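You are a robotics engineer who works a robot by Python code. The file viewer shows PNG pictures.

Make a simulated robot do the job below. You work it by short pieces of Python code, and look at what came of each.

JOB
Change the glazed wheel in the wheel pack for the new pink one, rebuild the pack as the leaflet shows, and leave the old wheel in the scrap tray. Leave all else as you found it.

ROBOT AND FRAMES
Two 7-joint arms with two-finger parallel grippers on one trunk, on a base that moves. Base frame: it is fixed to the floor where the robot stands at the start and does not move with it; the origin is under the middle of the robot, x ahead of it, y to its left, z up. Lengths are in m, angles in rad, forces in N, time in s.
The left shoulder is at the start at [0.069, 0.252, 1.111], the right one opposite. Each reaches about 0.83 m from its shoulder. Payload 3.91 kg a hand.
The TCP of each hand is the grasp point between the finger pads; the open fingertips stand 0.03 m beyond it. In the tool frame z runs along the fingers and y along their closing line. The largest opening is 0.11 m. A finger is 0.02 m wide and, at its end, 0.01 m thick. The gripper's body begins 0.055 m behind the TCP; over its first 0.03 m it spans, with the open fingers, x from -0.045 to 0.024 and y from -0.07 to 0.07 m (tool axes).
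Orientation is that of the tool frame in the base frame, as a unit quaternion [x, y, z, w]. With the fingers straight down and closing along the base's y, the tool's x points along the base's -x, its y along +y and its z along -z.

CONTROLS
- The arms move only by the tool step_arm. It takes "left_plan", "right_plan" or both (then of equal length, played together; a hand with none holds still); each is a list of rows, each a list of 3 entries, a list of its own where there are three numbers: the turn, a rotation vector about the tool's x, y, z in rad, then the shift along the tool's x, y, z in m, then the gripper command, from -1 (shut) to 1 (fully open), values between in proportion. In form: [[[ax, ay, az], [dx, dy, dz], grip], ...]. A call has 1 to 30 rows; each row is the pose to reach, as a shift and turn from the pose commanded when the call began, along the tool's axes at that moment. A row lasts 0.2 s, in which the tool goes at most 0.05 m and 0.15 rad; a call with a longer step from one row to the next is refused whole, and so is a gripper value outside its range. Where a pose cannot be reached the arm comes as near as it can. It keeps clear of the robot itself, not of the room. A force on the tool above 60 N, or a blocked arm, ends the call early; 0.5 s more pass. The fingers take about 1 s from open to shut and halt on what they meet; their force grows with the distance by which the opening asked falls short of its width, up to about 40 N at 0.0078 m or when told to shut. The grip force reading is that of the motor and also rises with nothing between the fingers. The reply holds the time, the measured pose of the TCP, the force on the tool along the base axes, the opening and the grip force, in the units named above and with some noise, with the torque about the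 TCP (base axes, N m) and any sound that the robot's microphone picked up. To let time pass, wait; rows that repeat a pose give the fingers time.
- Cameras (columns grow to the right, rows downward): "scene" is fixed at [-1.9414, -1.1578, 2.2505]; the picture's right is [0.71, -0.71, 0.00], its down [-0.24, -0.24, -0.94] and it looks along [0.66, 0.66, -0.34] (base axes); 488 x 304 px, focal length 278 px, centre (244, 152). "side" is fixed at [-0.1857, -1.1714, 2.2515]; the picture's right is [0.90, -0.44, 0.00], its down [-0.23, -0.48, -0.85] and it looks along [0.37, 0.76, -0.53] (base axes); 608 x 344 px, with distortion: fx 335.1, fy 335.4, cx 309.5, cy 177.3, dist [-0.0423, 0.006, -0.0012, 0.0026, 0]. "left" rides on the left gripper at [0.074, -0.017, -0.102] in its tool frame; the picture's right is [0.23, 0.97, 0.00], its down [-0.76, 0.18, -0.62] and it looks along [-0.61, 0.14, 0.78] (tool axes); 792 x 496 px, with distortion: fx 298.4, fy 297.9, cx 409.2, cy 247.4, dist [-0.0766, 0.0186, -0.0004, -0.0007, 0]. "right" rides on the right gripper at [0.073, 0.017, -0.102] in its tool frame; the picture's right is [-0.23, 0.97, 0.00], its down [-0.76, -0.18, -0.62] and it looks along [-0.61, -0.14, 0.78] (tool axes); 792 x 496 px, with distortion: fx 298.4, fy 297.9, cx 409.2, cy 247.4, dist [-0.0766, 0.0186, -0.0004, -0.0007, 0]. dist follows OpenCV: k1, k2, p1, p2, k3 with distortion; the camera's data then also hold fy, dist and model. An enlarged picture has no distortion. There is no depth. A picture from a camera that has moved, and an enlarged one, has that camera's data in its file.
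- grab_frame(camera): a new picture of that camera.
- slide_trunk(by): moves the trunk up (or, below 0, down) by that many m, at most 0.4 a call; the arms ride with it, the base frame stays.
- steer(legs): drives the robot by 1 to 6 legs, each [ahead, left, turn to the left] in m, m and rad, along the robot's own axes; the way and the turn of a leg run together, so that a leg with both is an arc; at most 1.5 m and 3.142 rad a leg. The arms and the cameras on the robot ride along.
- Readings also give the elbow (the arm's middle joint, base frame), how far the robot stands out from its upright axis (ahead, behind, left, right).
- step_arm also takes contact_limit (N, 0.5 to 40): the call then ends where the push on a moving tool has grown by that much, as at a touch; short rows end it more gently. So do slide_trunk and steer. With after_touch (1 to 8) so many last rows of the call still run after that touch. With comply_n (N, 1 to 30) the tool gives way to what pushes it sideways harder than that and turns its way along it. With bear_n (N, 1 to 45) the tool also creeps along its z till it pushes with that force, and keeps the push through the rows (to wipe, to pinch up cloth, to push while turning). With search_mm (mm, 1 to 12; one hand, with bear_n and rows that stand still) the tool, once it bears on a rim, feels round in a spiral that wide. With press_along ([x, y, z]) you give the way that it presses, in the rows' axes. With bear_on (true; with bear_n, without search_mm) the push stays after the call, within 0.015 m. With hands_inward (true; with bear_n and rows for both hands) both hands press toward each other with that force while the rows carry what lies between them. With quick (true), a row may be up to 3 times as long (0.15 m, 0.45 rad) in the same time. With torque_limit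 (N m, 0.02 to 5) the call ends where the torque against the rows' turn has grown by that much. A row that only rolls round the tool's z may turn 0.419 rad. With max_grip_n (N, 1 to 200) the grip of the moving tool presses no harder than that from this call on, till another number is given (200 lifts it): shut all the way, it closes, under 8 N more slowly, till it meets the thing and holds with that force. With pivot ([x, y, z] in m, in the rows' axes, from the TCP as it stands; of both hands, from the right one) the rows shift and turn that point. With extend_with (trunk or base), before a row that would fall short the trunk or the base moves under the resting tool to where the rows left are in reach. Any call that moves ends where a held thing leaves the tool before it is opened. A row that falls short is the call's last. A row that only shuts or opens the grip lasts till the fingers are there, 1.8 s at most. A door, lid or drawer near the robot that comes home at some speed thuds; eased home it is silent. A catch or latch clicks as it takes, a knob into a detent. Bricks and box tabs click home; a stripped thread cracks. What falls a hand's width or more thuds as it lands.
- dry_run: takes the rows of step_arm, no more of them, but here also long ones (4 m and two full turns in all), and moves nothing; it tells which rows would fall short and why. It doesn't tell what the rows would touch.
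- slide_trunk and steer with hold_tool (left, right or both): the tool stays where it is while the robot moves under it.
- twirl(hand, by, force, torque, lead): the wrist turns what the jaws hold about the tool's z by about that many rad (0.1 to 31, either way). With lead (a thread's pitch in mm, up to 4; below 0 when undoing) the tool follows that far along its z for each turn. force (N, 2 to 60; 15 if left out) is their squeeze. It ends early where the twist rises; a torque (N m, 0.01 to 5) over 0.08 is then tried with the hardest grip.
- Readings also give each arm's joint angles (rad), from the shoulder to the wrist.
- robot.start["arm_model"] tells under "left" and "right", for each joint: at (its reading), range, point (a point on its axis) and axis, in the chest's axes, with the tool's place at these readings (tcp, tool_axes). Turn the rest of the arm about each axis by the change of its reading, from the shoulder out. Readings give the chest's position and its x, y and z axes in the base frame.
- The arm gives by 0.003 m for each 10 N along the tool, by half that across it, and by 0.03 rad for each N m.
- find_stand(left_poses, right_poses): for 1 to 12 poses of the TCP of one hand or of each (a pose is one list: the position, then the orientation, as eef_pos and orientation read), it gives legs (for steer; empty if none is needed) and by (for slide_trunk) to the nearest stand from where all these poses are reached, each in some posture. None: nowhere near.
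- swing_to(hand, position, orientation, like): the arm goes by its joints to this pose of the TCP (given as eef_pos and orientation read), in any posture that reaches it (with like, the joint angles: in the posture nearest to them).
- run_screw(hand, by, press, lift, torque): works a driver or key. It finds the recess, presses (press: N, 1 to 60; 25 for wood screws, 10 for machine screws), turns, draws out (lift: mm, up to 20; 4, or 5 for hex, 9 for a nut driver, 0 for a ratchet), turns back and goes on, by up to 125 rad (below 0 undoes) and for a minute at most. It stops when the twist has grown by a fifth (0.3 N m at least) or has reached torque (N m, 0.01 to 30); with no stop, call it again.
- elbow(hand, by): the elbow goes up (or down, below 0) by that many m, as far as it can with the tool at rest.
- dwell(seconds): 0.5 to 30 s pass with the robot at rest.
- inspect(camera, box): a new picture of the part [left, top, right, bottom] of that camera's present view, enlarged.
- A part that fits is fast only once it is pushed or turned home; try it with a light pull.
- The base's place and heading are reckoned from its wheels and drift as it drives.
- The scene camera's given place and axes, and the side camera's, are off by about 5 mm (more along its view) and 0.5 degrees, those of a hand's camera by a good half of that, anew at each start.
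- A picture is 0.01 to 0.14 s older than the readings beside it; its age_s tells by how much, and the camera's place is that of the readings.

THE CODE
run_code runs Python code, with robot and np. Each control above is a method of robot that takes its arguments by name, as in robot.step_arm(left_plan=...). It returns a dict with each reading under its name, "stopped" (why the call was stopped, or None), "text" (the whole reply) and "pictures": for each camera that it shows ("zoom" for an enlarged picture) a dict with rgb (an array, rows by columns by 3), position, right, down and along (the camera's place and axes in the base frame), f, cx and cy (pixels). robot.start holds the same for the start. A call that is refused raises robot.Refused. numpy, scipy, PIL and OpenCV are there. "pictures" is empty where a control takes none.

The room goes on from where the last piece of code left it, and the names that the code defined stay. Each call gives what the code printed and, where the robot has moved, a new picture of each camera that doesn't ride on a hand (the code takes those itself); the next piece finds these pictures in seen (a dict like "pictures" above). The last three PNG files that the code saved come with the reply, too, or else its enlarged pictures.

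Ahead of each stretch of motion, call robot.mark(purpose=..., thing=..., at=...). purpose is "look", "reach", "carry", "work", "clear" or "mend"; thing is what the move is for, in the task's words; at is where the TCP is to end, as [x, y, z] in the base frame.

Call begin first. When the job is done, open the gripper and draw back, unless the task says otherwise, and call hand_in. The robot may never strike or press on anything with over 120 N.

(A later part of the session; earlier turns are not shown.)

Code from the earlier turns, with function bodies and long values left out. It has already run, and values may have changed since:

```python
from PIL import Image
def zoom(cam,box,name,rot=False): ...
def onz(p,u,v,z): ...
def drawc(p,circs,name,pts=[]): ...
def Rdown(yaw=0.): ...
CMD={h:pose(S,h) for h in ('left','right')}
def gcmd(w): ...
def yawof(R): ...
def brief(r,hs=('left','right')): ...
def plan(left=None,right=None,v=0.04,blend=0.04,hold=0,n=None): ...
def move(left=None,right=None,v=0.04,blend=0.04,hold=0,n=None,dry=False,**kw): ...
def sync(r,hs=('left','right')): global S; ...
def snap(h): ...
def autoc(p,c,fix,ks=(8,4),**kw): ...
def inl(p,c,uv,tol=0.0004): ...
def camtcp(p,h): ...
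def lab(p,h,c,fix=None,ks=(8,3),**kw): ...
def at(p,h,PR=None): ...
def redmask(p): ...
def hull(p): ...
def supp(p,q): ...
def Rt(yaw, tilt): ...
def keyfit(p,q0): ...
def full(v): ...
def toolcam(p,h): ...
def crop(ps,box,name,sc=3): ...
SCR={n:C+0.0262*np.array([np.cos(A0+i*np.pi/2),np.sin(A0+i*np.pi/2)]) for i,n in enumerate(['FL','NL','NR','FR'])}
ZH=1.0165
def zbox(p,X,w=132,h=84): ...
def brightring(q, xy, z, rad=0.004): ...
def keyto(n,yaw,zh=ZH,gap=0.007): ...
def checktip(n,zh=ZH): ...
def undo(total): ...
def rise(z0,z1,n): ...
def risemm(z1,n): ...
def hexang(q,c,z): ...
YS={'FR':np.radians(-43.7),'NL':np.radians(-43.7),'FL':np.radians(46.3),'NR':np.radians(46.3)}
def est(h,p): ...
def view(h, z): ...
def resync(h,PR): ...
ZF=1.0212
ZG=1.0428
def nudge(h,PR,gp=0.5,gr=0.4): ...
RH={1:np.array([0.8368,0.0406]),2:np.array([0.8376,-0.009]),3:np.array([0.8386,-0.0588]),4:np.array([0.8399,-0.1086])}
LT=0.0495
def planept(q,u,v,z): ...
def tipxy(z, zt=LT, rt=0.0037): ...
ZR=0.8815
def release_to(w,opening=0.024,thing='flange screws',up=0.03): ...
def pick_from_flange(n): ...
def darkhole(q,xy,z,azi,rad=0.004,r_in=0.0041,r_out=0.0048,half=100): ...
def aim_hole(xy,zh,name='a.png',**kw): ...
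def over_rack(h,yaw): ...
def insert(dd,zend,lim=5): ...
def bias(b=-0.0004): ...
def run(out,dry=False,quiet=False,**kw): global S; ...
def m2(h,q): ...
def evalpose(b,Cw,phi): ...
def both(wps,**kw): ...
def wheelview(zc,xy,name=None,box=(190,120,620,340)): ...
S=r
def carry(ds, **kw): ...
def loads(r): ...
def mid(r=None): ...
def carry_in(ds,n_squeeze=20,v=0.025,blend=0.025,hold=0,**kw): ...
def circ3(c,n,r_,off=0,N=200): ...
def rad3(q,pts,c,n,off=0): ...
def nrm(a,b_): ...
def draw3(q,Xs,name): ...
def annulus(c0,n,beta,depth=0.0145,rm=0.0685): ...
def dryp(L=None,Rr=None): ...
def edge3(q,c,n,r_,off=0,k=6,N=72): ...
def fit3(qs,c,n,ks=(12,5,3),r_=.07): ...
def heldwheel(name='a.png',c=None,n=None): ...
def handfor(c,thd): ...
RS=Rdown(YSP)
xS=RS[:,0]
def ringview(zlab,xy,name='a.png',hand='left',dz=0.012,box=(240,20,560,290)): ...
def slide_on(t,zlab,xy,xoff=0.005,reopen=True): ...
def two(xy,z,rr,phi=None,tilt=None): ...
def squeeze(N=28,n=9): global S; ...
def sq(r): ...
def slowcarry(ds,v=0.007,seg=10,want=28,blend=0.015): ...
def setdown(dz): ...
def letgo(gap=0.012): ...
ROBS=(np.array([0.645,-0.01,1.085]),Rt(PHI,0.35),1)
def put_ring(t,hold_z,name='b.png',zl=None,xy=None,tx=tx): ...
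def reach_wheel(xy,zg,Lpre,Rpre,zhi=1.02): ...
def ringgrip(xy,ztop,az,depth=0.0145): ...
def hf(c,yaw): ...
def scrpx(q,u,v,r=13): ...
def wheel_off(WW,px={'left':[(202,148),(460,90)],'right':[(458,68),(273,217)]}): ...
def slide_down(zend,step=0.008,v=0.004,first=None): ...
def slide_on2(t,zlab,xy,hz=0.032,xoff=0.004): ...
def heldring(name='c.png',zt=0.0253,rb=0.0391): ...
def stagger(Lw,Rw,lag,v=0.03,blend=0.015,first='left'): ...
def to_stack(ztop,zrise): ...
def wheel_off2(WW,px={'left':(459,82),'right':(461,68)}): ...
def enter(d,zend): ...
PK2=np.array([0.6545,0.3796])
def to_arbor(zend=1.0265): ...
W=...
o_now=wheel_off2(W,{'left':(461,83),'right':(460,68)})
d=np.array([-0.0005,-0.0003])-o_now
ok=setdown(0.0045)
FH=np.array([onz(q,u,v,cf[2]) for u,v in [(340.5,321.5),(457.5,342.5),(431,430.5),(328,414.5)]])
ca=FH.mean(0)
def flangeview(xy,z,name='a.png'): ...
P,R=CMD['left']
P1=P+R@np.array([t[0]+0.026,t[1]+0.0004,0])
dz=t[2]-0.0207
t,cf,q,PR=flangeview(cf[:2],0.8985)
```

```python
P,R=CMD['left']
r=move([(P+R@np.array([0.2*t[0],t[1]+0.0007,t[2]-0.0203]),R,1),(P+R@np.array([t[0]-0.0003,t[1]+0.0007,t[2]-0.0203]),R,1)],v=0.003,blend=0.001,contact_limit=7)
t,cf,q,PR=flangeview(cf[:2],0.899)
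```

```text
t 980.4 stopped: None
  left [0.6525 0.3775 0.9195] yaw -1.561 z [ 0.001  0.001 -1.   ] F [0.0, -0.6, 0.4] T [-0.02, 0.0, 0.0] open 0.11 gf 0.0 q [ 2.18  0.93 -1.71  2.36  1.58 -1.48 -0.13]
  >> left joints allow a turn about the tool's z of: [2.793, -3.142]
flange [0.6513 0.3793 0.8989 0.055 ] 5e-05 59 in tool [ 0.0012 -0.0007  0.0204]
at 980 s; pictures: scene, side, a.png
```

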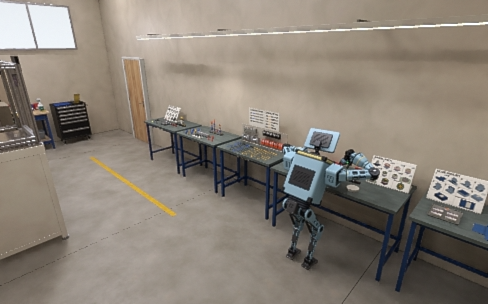

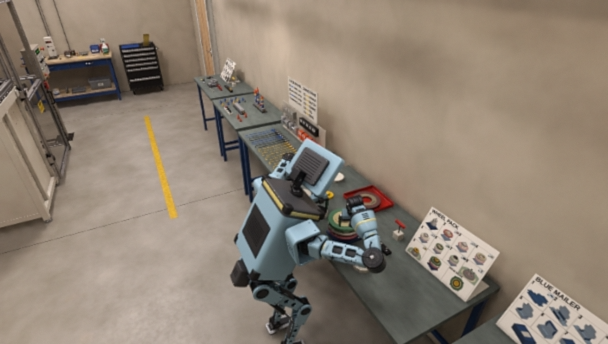

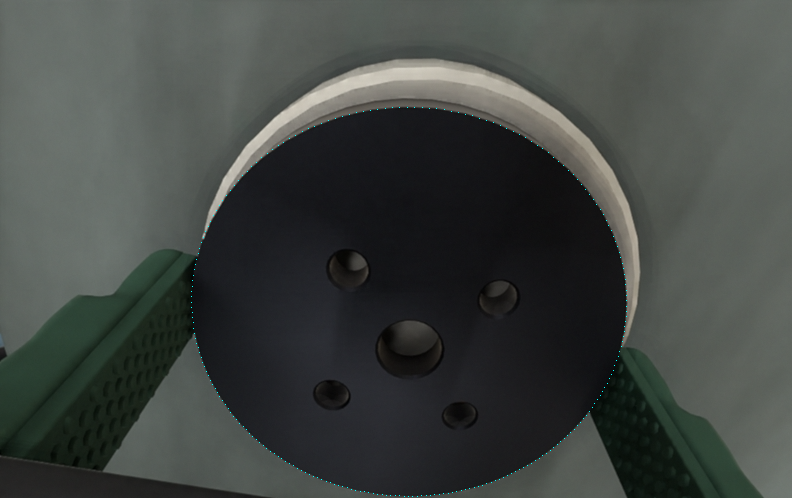

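```python
P,R=CMD['left']
r=move([(P,R,-1)],n=1,hold=1,max_grip_n=200)
robot.mark(purpose='carry',thing='flange',at=[0.695,0.125,1.0295])
r=move([(P+[0,0,0.015],R,-1)],v=0.006,hold=1)
def heldflange(name='c.png'):
    z=zoom('left',[240,20,560,290],name); qt=toolcam(z,'left')
    c,e,uv=autoc(qt,np.array([0.001,-0.0007,0.0205,.055]),{3:.055},ks=(8,4,3)); print('flange in tool',c,e,len(inl(qt,c,uv)))
    c2,e2,uv2=autoc(qt,np.array([c[0],c[1],c[2],.0087]),{2:c[2]},ks=(5,3)); print('centre hole',c2,e2,len(inl(qt,c2,uv2)))
    drawc(qt,[c,c2],name); return c,c2,qt
hf,hc,qt=heldflange()
```

```text
t 981.2 stopped: None
  left [0.6525 0.3775 0.9195] yaw -1.561 z [ 0.001 -0.001 -1.   ] F [-0.6, 0.0, -0.7] T [0.01, -0.02, -0.02] open 0.1097 gf 40.0 q [ 2.18  0.93 -1.71  2.36  1.58 -1.48 -0.13]
  >> left joints allow a turn about the tool's z of: [2.793, -3.142]
t 982.6 stopped: None
  left [0.6537 0.3771 0.9347] yaw -1.561 z [ 0.001  0.001 -1.   ] F [-0.3, -0.8, -8.1] T [0.02, -0.05, -0.02] open 0.1097 gf 39.9 q [ 2.21  0.93 -1.68  2.36  1.63 -1.51 -0.14]
  >> left joints allow a turn about the tool's z of: [2.793, -3.142]
flange in tool [ 0.0013 -0.0007  0.0204  0.055 ] 4e-05 60
centre hole [ 0.0019 -0.0007  0.0204  0.0083] 4e-05 62
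at 983 s; pictures: scene, side, c.png
```

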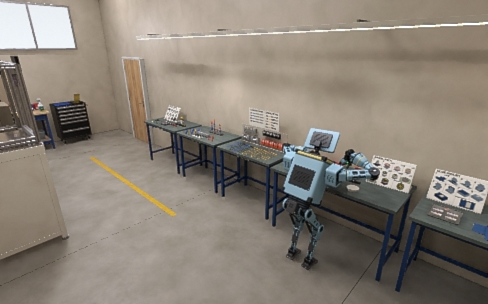

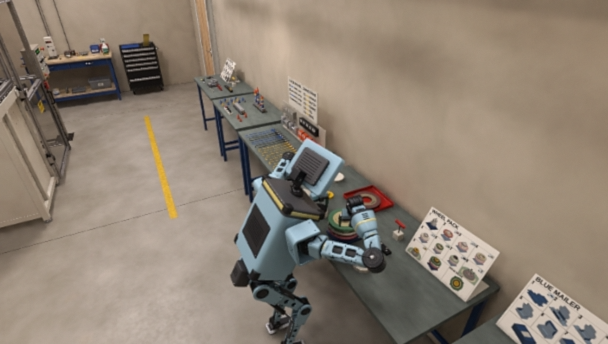

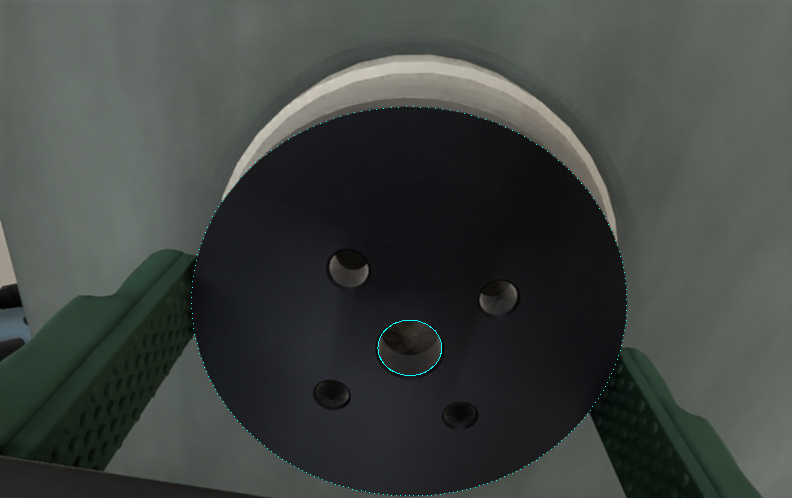

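```python
FHt=np.array([onz(qt,u,v,hf[2]) for u,v in [(348.5,269),(498.5,298),(460,415),(332,395)]]); ca=FHt.mean(0)
P,R=CMD['left']; A=[np.degrees(np.arctan2(*(R@(a-ca))[1::-1]))%90 for a in FHt]; print(ca,np.round(A,1))
RF=Rdown(yawof(R)+np.radians(46.35-np.mean(A))); print(yawof(RF))
T=np.r_[np.array([0.694,0.125])-(RF@hf[:3])[:2],1.0715]
Lw=[(np.r_[P[:2]+[0.003,-0.015],1.05],R,-1),(np.r_[T[:2]+[-0.015,0.12],1.082],RF,-1),(np.r_[T[:2]+[0,0.004],1.082],RF,-1),(T,RF,-1)]
t_=move(Lw,dry=True)
if 'every row' in t_:
    r=move(Lw,v=0.02,blend=0.012,hold=1)
    hf,hc,qt=heldflange()
    t,cl,q,PR=ringview(0.9975,(0.694,0.125))
    cg,e,uv=autoc(q,np.array([.694,.125,.9975,.1]),{3:.1},ks=(8,4,3)); print('green rim',cg,e,len(inl(q,cg,uv)),PR[1].T@(cg[:3]-PR[0])); drawc(q,[cl,cg],'a.png')
    snap('right'); z=zoom('right',[380,170,540,300],'r.png')
```

```text
[ 0.0015 -0.0005  0.0204] [46.9 47.5 47.2 47.7]
-1.576657126664606
every row is in reach
t 987.4 stopped: None
  left [0.6953 0.1229 1.0712] yaw -1.576 z [ 0.001  0.004 -1.   ] F [-0.5, -0.2, -10.0] T [0.0, 0.0, 0.03] open 0.1097 gf 40.0 q [ 2.44  0.1  -1.54  1.66  1.95 -1.61 -0.  ]
  >> left joints allow a turn about the tool's z of: [2.967, -3.316]
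flange in tool [ 0.0013 -0.0007  0.0204  0.055 ] 5e-05 58
centre hole [ 0.0012 -0.0006  0.0204  0.0089] 0.00011 55
label [0.6947 0.1257 0.9969] 5e-05 35 in tool [ 0.0015 -0.      0.0744]
green rim [0.6947 0.1257 0.9957 0.1   ] 0.00012 23 [ 0.0015 -0.0001  0.0756]
at 987 s; pictures: scene, side, c.png, a.png, r.png
```

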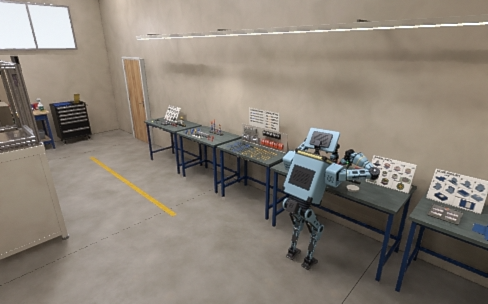

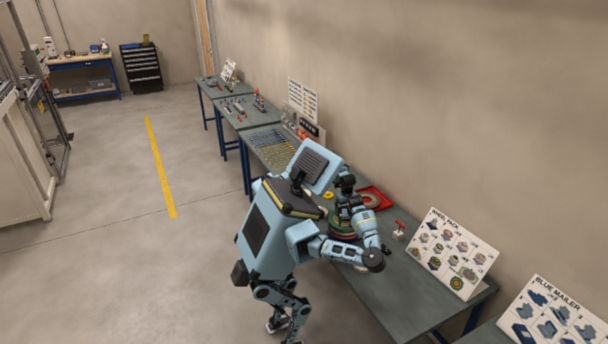

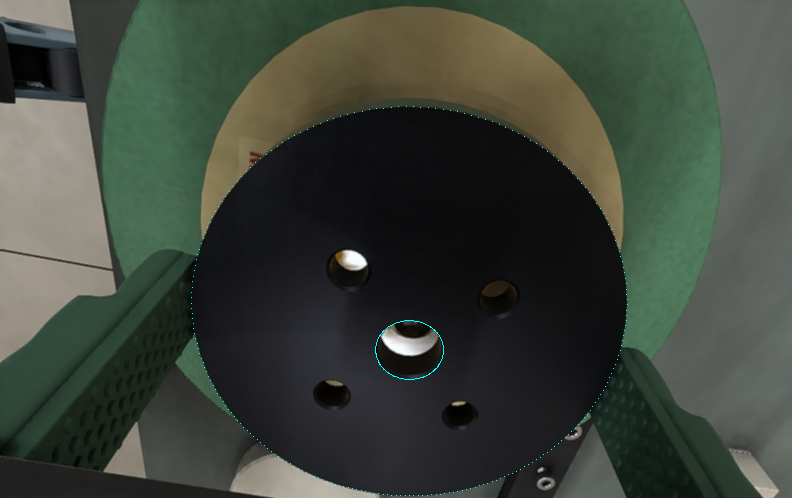

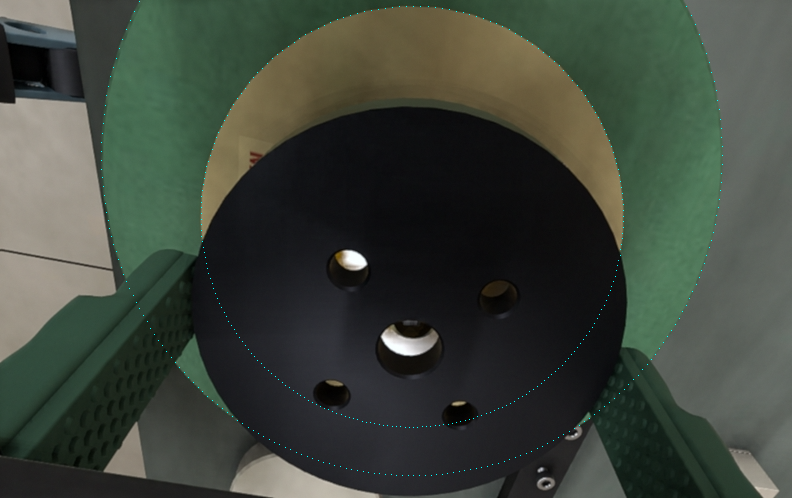

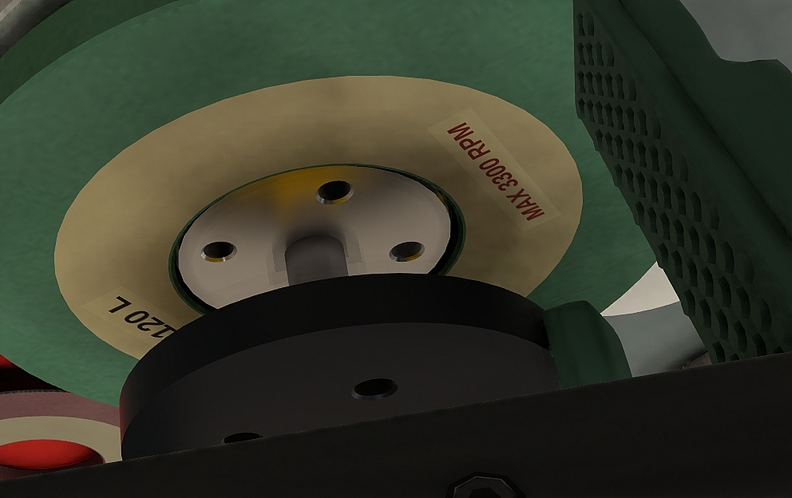

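```python
P,R=CMD['left']; d=R@np.array([0.0001,0.0005,0])
r=move([(P+d+[0,0,-0.002],R,-1),(P+d+[0,0,-0.038],R,-1)],v=0.004,blend=0.001,contact_limit=5,hold=1)
hf,hc,qt=heldflange()
t,cl,q,PR=ringview(0.9975,(0.6947,0.1257))
```

```text
t 989.0 stopped: stopped in row 5 (left hand): the force on the tool changed by as much as was asked; the commanded pose now lies on the row's line, as far along as the tool got
  left [0.696  0.1222 1.0626] yaw -1.576 z [ 0.001  0.004 -1.   ] F [-1.1, 0.9, -8.1] T [0.03, 0.08, 0.04] open 0.1097 gf 39.9 q [ 2.42  0.1  -1.54  1.66  1.93 -1.6  -0.  ]
  >> left joints allow a turn about the tool's z of: [2.967, -3.316] | stopped in row 5 (left hand): the force on the tool changed by as much as was asked; the commanded pose now lies on the row's line, as far along as the tool got
flange in tool [ 0.0013 -0.0006  0.0204  0.055 ] 4e-05 60
centre hole [ 0.0012 -0.0006  0.0204  0.0089] 7e-05 57
label [0.6944 0.1248 0.9973] 5e-05 36 in tool [ 0.0015 -0.0013  0.0654]
at 989 s; pictures: scene, side, c.png, a.png
```

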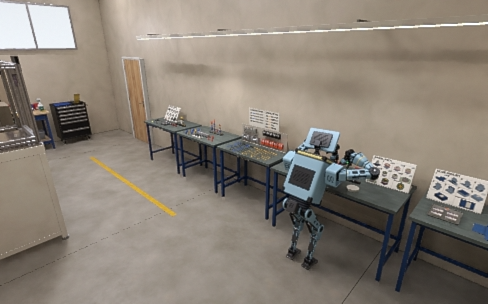

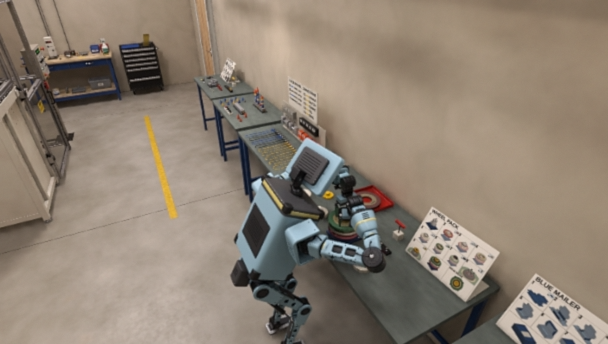

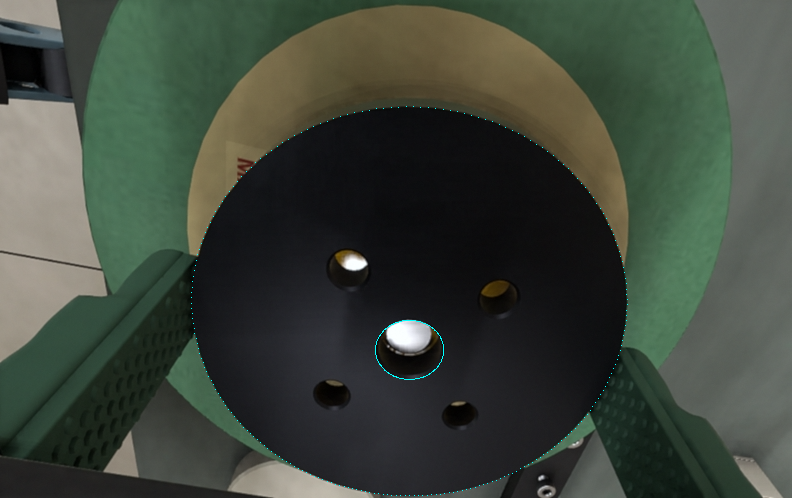

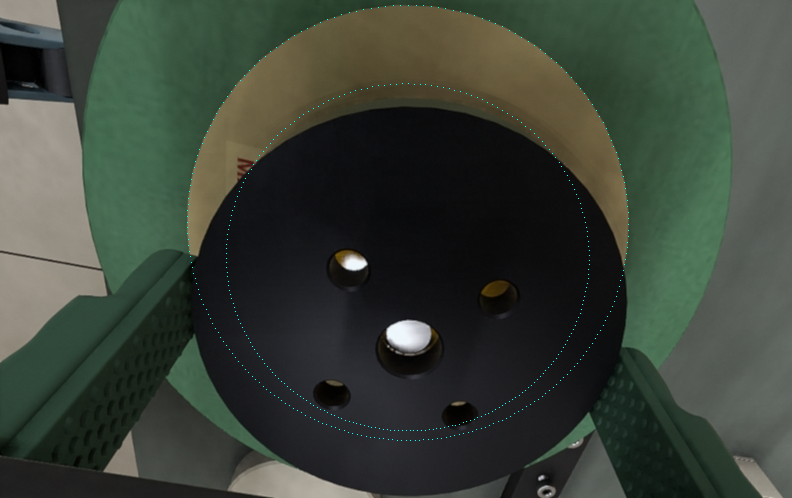

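```python
P,R=CMD['left']; d=R@np.array([0.0001,-0.0006,0])
r=move([(P+d+[0,0,-0.001],R,-1),(P+d+[0,0,-(t[2]-0.0324-0.003)],R,-1)],v=0.004,blend=0.0005,contact_limit=7,hold=1)
hf,hc,qt=heldflange()
t,cl,q,PR=ringview(0.9975,(0.6947,0.1257))
z=zoom('left',[365,145,465,230],'b.png')
```

```text
t 991.4 stopped: None
  left [0.6945 0.1229 1.0332] yaw -1.576 z [ 0.001  0.004 -1.   ] F [0.0, 3.0, -7.1] T [0.04, -0.01, -0.02] open 0.1097 gf 39.8 q [ 2.38  0.1  -1.58  1.7   1.88 -1.56  0.02]
  >> left joints allow a turn about the tool's z of: [2.967, -3.316]
flange in tool [ 0.0013 -0.0006  0.0204  0.055 ] 4e-05 59
centre hole [ 0.001  -0.0005  0.0204  0.009 ] 0.00014 34
label [0.6936 0.1255 0.9973] 6e-05 46 in tool [ 0.0017 -0.0009  0.0358]
at 991 s; pictures: scene, side, c.png, a.png, b.png
```

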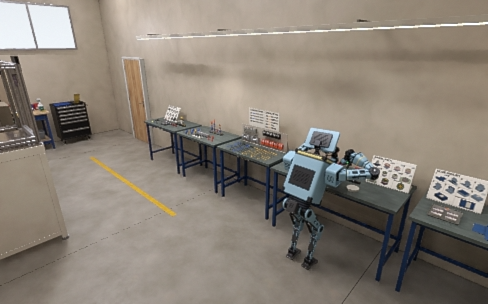

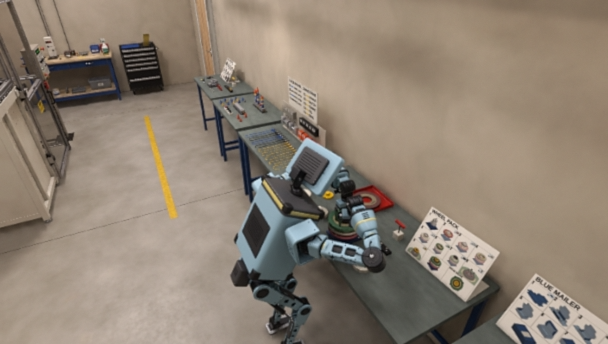

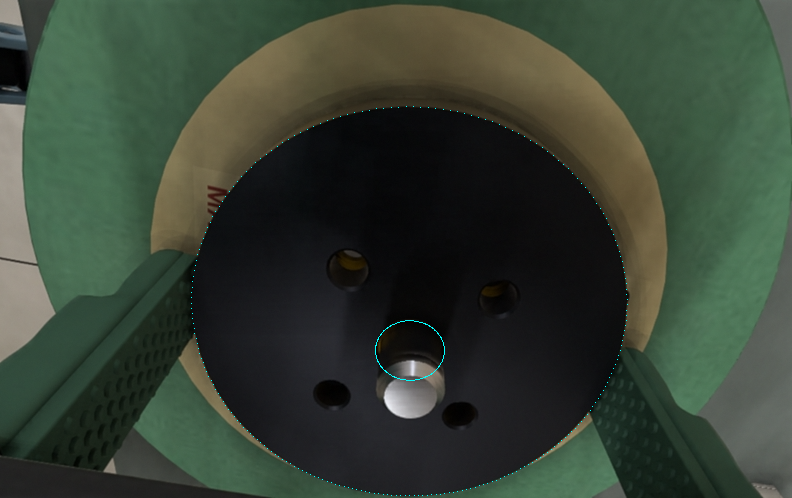

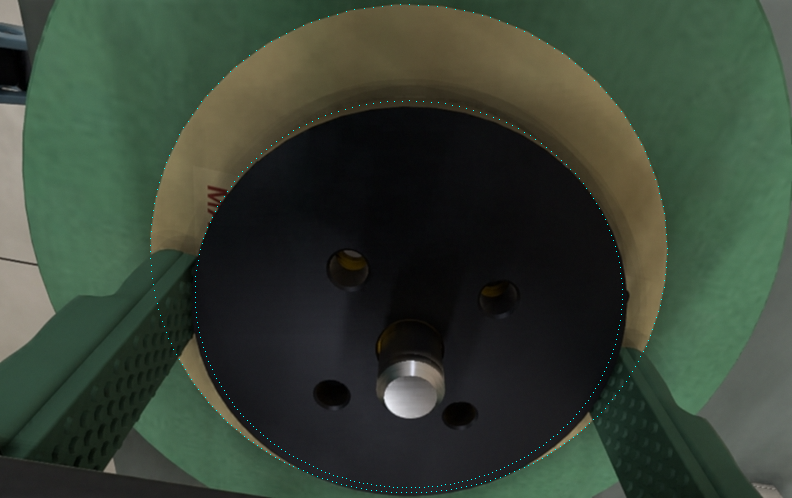

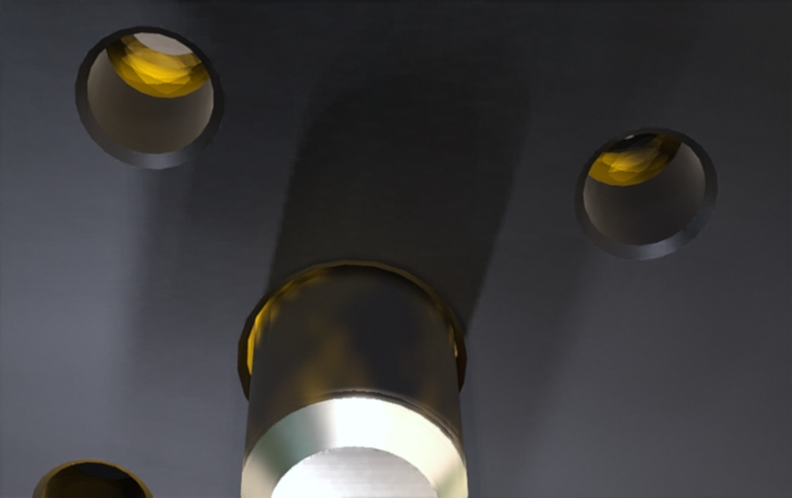

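```python
P,R=CMD['left']; P1=P+[0,0.0003,-0.0048]
r=move([(P1,R,-1)],v=0.0015,hold=2)
```

```text
t 992.9 stopped: None
  left [0.6956 0.123  1.0291] yaw -1.579 z [ 0.001  0.001 -1.   ] F [-1.4, -0.3, -3.8] T [-0.07, -0.19, 0.03] open 0.1097 gf 39.9 q [ 2.37  0.1  -1.58  1.7   1.87 -1.55  0.02]
  >> left joints allow a turn about the tool's z of: [2.967, -3.316]
at 993 s; pictures: scene, side
```

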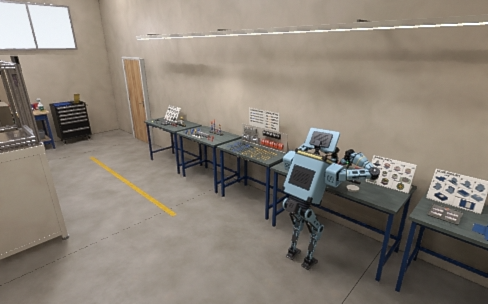

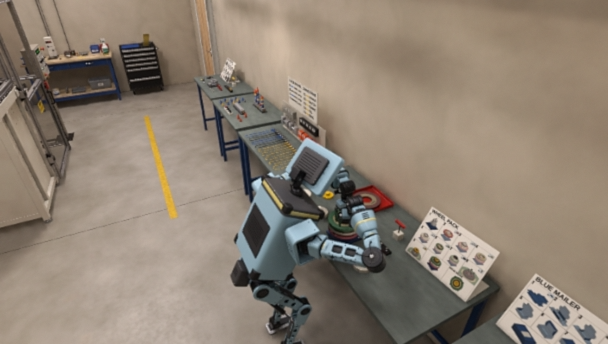

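```python
P,R=CMD['left']; P1=P+[-0.0002,0,-0.0007]
r=move([(P1,R,-1)],n=1,quiet=True)
robot.mark(purpose='clear',thing='flange',at=[0.71,0.31,1.10])
r=move([(P1,R,1)],n=1,hold=1)
r=move([(P1+[0,0,0.016],R,1)],v=0.005)
t,cf,q,PR=flangeview((0.694,0.1255),1.009)
z=zoom('left',[365,130,475,225],'b.png')
print(SCR,YS,RH,ZG,ZF,ZH,LT,ZR)
```

```text
t 994.2 stopped: None
  left [0.6959 0.123  1.0296] yaw -1.576 z [ 0.001  0.001 -1.   ] F [0.2, 0.1, -0.8] T [-0.03, 0.01, 0.0] open 0.11 gf 0.1 q [ 2.37  0.1  -1.58  1.7   1.87 -1.56  0.02]
  >> left joints allow a turn about the tool's z of: [2.967, -3.316]
t 995.6 stopped: None
  left [0.6957 0.1235 1.0432] yaw -1.576 z [ 0.001  0.004 -1.   ] F [-0.2, 0.2, -0.2] T [0.01, -0.03, 0.01] open 0.11 gf 0.0 q [ 2.38  0.1  -1.56  1.69  1.89 -1.58  0.01]
  >> left joints allow a turn about the tool's z of: [2.967, -3.316]
flange [0.6947 0.1248 1.0091 0.055 ] 5e-05 71 in tool [ 0.001  -0.0006  0.0343]
{'FL': array([0.7131, 0.1426]), 'NL': array([0.6761, 0.1418]), 'NR': array([0.6769, 0.1048]), 'FR': array([0.7139, 0.1056])} {'FR': np.float64(-0.7627088831215221), 'NL': np.float64(-0.7627088831215221), 'FL': np.float64(0.8080874436733745), 'NR': np.float64(0.8080874436733745)} {1: array([0.8368, 0.0406]), 2: array([ 0.8376, -0.009 ]), 3: array([ 0.8386, -0.0588]), 4: array([ 0.8399, -0.1086])} 1.0428 1.0212 1.0165 0.0495 0.8815
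at 996 s; pictures: scene, side, a.png, b.png
```

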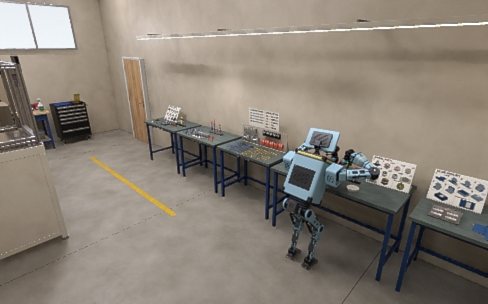

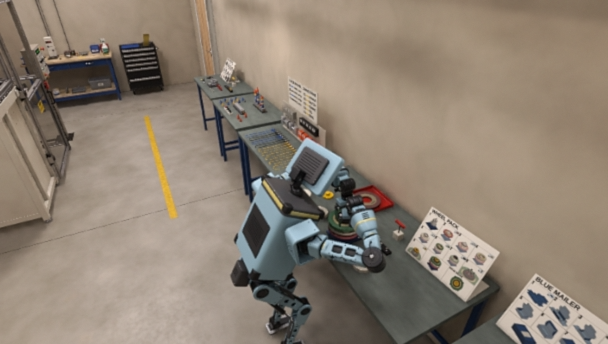

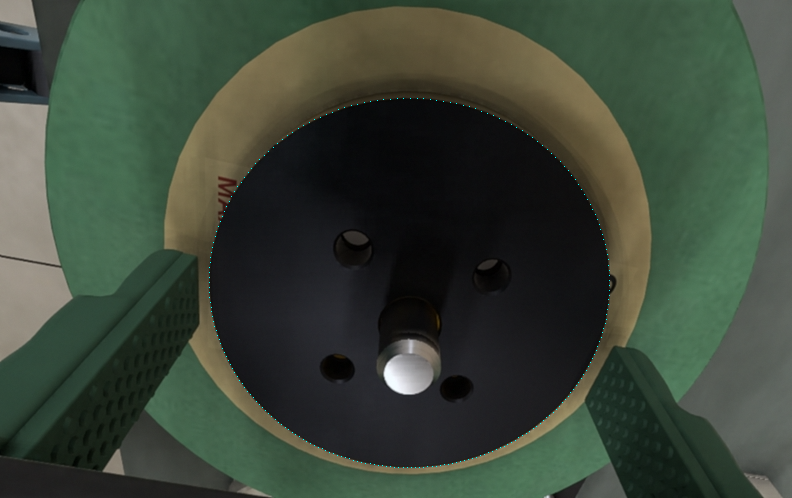

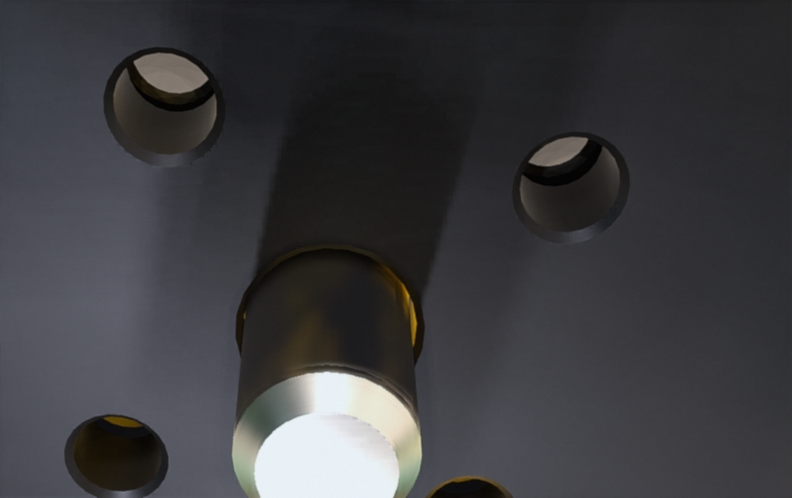

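```python
FH=np.array([onz(q,u,v,cf[2]) for u,v in [(353.5,248.5),(491.5,274.5),(456.5,388.5),(337.5,369)]]); ca=FH.mean(0)
print(ca,[(round(np.degrees(np.arctan2(*(a-ca)[1::-1]))%90,1),round(np.linalg.norm(a-ca),4)) for a in FH])
P,R=CMD['left']; LOBS=(np.array([0.71,0.31,1.10]),Rt(-np.pi/2,0.44),1)
leg=np.array([0.3235-0.2873,0.082-0.1741])
Lw=[(P+[0,0.01,0.03],R,1),(LOBS[0]-np.r_[leg,0],LOBS[1],1)]
t_=move(Lw,dry=True)
if 'every row' in t_:
    r=move(Lw,v=0.04,blend=0.02)
    robot.mark(purpose='reach',thing='flange screws',at=[0.84,-0.06,0.915])
    r=robot.steer(legs=[[leg[0],leg[1],0.002]]); sync(r); brief(r); print([l for l in S['text'].split('\n') if l.startswith(('robot x','stands out','trunk','chest'))])
    pr=snap('right'); Image.fromarray(pr['rgb']).save('r.png'); pl=snap('left'); Image.fromarray(pl['rgb']).save('l.png')
```

```text
[0.6948 0.1251 1.0091] [(np.float64(46.1), np.float64(0.0261)), (np.float64(47.2), np.float64(0.0263)), (np.float64(46.1), np.float64(0.0262)), (np.float64(47.0), np.float64(0.0262))]
every row is in reach
t 998.0 stopped: None
  left [0.6737 0.4018 1.0985] yaw -1.570 z [ 0.004 -0.429 -0.903] F [-0.4, 0.4, 1.1] T [-0.01, 0.0, 0.04] open 0.11 gf 0.0 q [ 2.26  1.16 -1.28  2.16  2.12 -1.52 -0.47]
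  >> left joints allow a turn about the tool's z of: [2.618, -3.491]
t 999.8 stopped: None
  left [0.7087 0.309  1.0981] yaw -1.568 z [ 0.002 -0.426 -0.905] F [-0.1, 0.4, 0.1] T [0.02, 0.0, 0.01] open 0.11 gf 0.1 q [ 2.26  1.16 -1.28  2.15  2.12 -1.52 -0.47]
  right [ 0.6796 -0.1035  1.0866] yaw 1.134 z [ 0.144  0.309 -0.94 ] F [0.0, -0.2, -0.5] T [0.03, 0.01, 0.02] open 0.1078 gf 0.1 q [ 2.2   1.04 -1.15  2.36 -1.22  1.55 -2.88]
['trunk travel left (down, up): [-0.382, 0.132]', 'robot x, y, heading: [0.3244, 0.0858, 0.001]', 'stands out: [0.456, 0.297, 0.616, 0.596]', 'chest position: [0.3734, 0.0828, 1.1267]', 'chest axes: [[0.8796, 0.001, -0.4757], [-0.001, 1.0, 0.0003], [0.4757, 0.0002, 0.8796]]']
at 1000 s; pictures: scene, side, r.png, l.png
```

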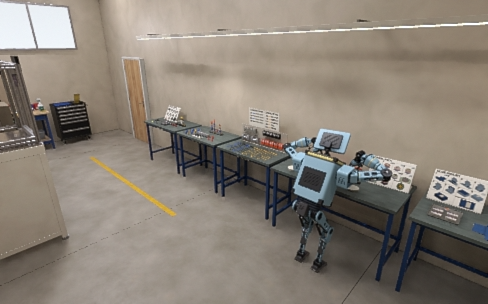

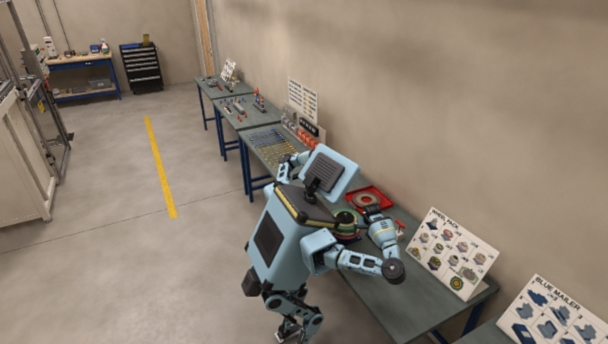

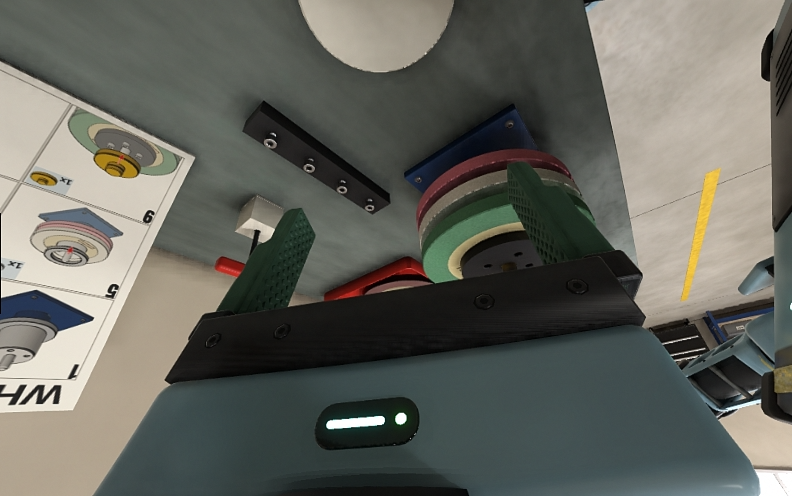

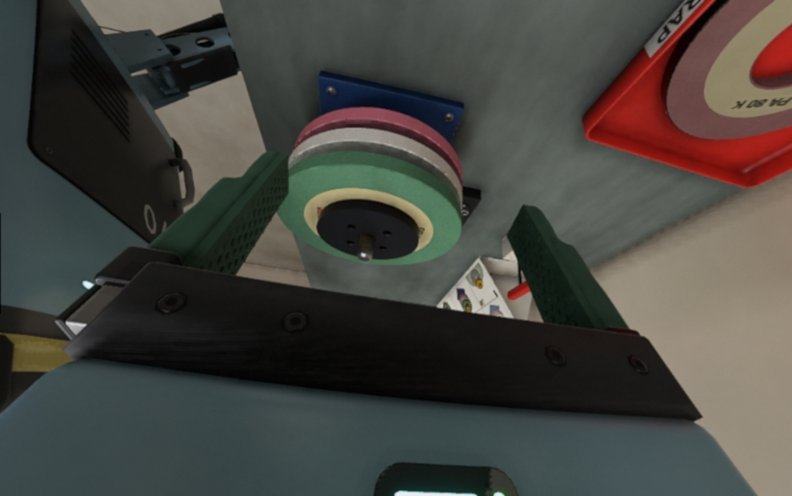

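```python
z=zoom('right',[235,100,405,220],'r.png'); q,PR=view('right',z)
RH2={}
for h in (1,2,3,4):
    RH2[h]=brightring(q,RH[h],0.8935,rad=0.006); print(h,RH2[h],RH2[h]-RH[h])
drawc(q,[np.r_[RH2[h],0.8935,.0065] for h in RH2],'r.png')
z=zoom('left',[295,180,440,275],'l.png'); ql,PRl=view('left',z)
cl,e,uv=autoc(ql,np.array([.695,.125,.9975,.07]),{2:.9975,3:.07},ks=(12,5,3)); print('green label',cl,e)
cf,e,uv=autoc(ql,np.array([cl[0],cl[1],1.009,.055]),{2:1.009,3:.055},ks=(5,3)); print('flange',cf,e)
SCR2={n:cl[:2]+0.0262*np.array([np.cos(np.radians(a)),np.sin(np.radians(a))]) for n,a in (('FL',46.5),('NL',136.5),('NR',226.5),('FR',316.5))}
drawc(ql,[cl,cf]+[np.r_[c,1.009,.005] for c in SCR2.values()],'l.png'); print(SCR2)
```

```text
1 [0.8385 0.0429] [0.0017 0.0023]
2 [ 0.8395 -0.0074] [0.0019 0.0016]
3 [ 0.8404 -0.0585] [0.0018 0.0003]
4 [ 0.8422 -0.1083] [0.0023 0.0003]
green label [0.6931 0.1274 0.9975 0.07  ] 0.0002
flange [0.6936 0.1262 1.009  0.055 ] 0.00019
{'FL': array([0.7111, 0.1464]), 'NL': array([0.6741, 0.1454]), 'NR': array([0.675 , 0.1084]), 'FR': array([0.7121, 0.1094])}
at 1000 s; pictures: r.png, l.png
```

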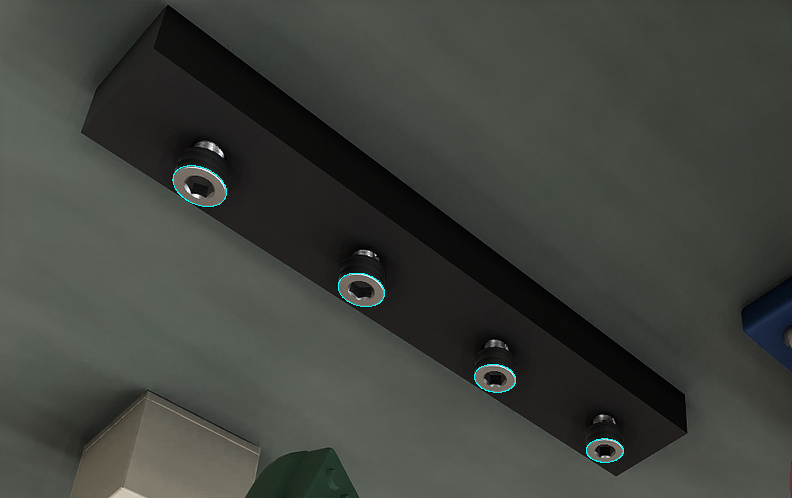

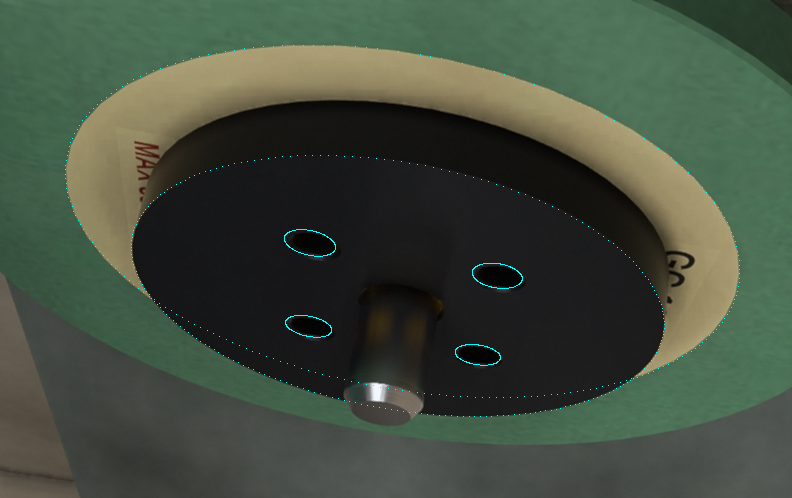

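```python
ZHR=0.893; ZGR=0.9148
def pick_from_rack(h,yaw,pre):
    R1=Rdown(yaw); g=gcmd(0.024)
    w=pre+[([*RH2[h],0.975],R1,g),([*RH2[h],0.935],R1,g)]
    robot.mark(purpose='reach',thing='flange screws',at=[*RH2[h],ZGR])
    if 'every row' not in move(right=w,dry=True): return False
    r=move(right=w,blend=0.025,v=0.04)
    snap('right'); z=zoom('right',[320,110,500,224],'x.png'); q,PR=view('right',z); c=brightring(q,RH2[h],ZHR); drawc(q,[np.r_[c,ZHR,.0065]],'y.png')
    P,R=CMD['right']; dd=c-(PR[0]+PR[1]@np.array([0,0,0.0216]))[:2]; dz=ZGR-PR[0][2]; print('head',c,'offset',dd)
    if np.linalg.norm(dd)>0.006: return False
    r=move(right=[(P+[*dd,dz+0.010],R1,g),(P+[*dd,dz],R1,gcmd(0.022))],v=0.01,blend=0.003,quiet=True)
    snap('right'); z=zoom('right',[320,130,500,244],'x.png'); q,PR=view('right',z); c=brightring(q,c,ZHR,rad=.003); t=PR[1].T@(np.r_[c,ZHR]-PR[0]); print('head in tool',t,'tcp',PR[0]); drawc(q,[np.r_[c,ZHR,.0065]],'x.png')
    if np.hypot(t[0],t[1])>0.003: return False
    P,R=CMD['right']; P1=P+R@np.array([t[0]*0.7,t[1]*0.7,0])
    r=move(right=[(P1,R,-1)],n=1,hold=3,max_grip_n=20,quiet=True)
    robot.mark(purpose='carry',thing='flange screws',at=(P1+[0,0,0.03]).tolist())
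    r=move(right=[(P1+[0,0,0.022],R,-1)],v=0.005,contact_limit=6)
    snap('right'); z=zoom('right',[340,140,472,224],'c.png'); ct,e,qq=tipxy(z); print('tip',ct,e); drawc(qq,[ct],'c.png')
    return r['stopped'] is None and 0.011<r['right_opening']<0.014
ok=pick_from_rack(4,YS['NR'],[([0.80,-0.108,1.04],Rdown(0.9),gcmd(0.05))]); print(ok)
```

```text
every row is in reach
t 1002.1 stopped: None
  right [ 0.8416 -0.1073  0.9338] yaw 0.807 z [-0.003 -0.003 -1.   ] F [0.1, -0.2, 0.6] T [-0.02, -0.01, 0.0] open 0.0588 gf 0.0 q [ 2.02  0.7  -1.5   1.75 -1.6   1.63 -2.89]
  >> right joints allow a turn about the tool's z of: [5.934, 0.0]
head [ 0.8411 -0.1078] offset [-0.0014 -0.0002]
head in tool [-0.0005  0.0003  0.0221] tcp [ 0.8408 -0.1071  0.9151]
t 1007.8 stopped: None
  right [ 0.8394 -0.1077  0.9385] yaw 0.810 z [ 0.001  0.003 -1.   ] F [-0.9, -0.3, 0.0] T [0.03, 0.03, 0.02] open 0.0117 gf 19.9 q [ 2.02  0.7  -1.48  1.76 -1.59  1.64 -2.89]
  >> right joints allow a turn about the tool's z of: [5.76, 0.0]
tip [-0.0008  0.0004  0.0495  0.0037] 3e-05
True
at 1008 s; pictures: scene, side, y.png, x.png, c.png
```

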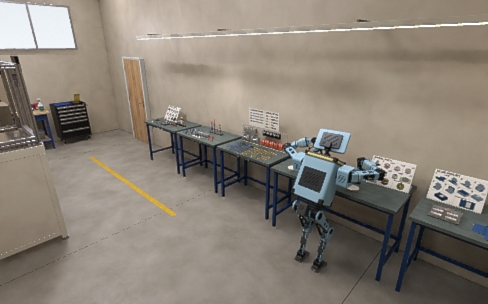

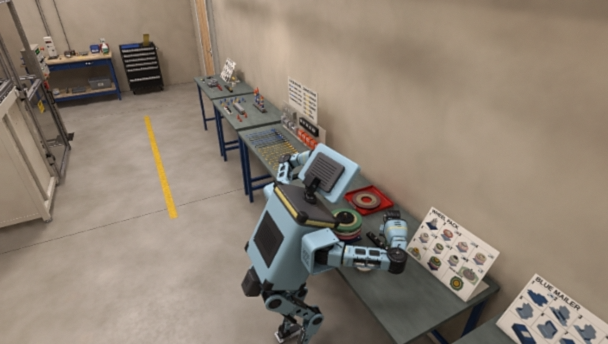

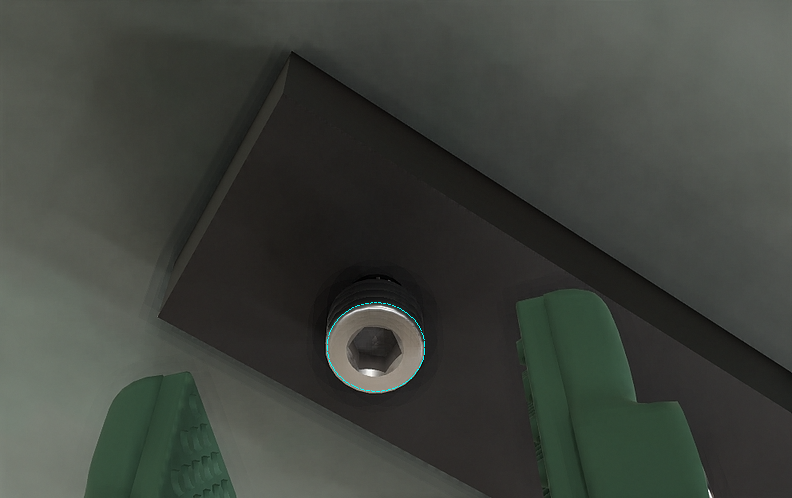

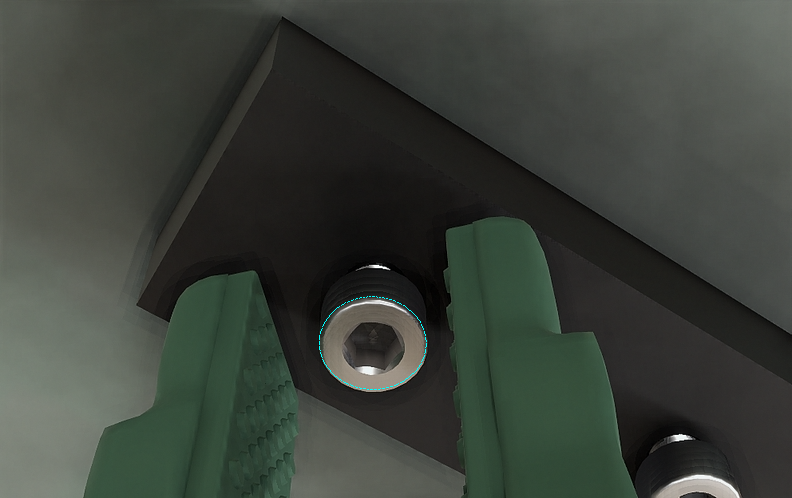

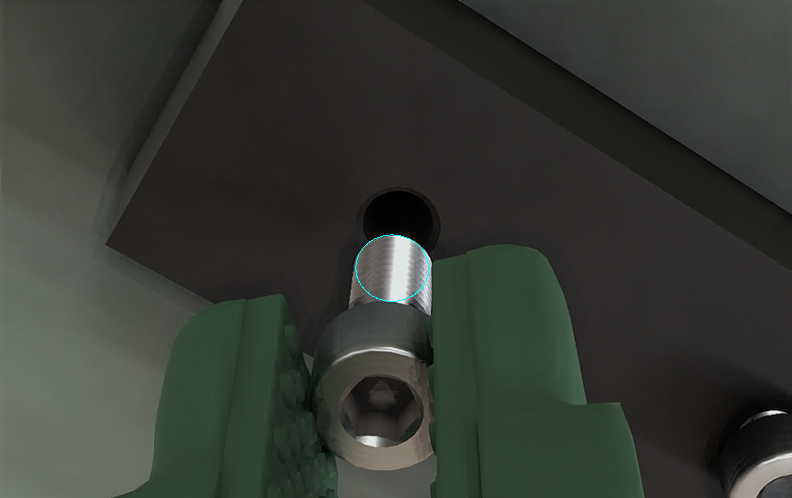

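```python
ZFL=1.009
def over_flange(n,zc=1.092):
    P,R=CMD['right']; R1=Rdown(YS[n]); c=SCR2[n]
    w=[(np.r_[P[:2],1.0],R,-1),(np.r_[P[:2]*0.65+c*0.35,zc-0.008],Rdown((yawof(R)+YS[n])/2),-1),(np.r_[c,zc],R1,-1),(np.r_[c,ZFL+LT+0.0055],R1,-1)]
    robot.mark(purpose='carry',thing='flange screws',at=[*c,ZG])
    if 'every row' not in move(right=w,dry=True): return None
    r=move(right=w,blend=0.018,v=0.035,hold=1)
    return aim_hole(c,ZFL,r_in=0.0040,r_out=0.0049)
SCR2={n:c+[0.0012,-0.002] for n,c in SCR2.items()}
o=over_flange('NR'); zoom('left',[305,205,437,300],'b.png');
```

```text
every row is in reach
t 1010.8 stopped: None
  right [0.6754 0.107  1.0637] yaw 0.808 z [-0.001  0.002 -1.   ] F [0.3, 0.5, 0.0] T [-0.01, -0.01, -0.02] open 0.0117 gf 19.5 q [ 2.36  0.18 -1.42  1.91 -1.23  1.66 -2.18]
  >> right joints allow a turn about the tool's z of: [5.411, -0.873]
tip tool [ 0.     -0.0003] 0.00037 hole [0.6798 0.1083] offset [0.0044 0.0016] gap 0.004834971532891252
at 1011 s; pictures: scene, side, a.png, b.png
```

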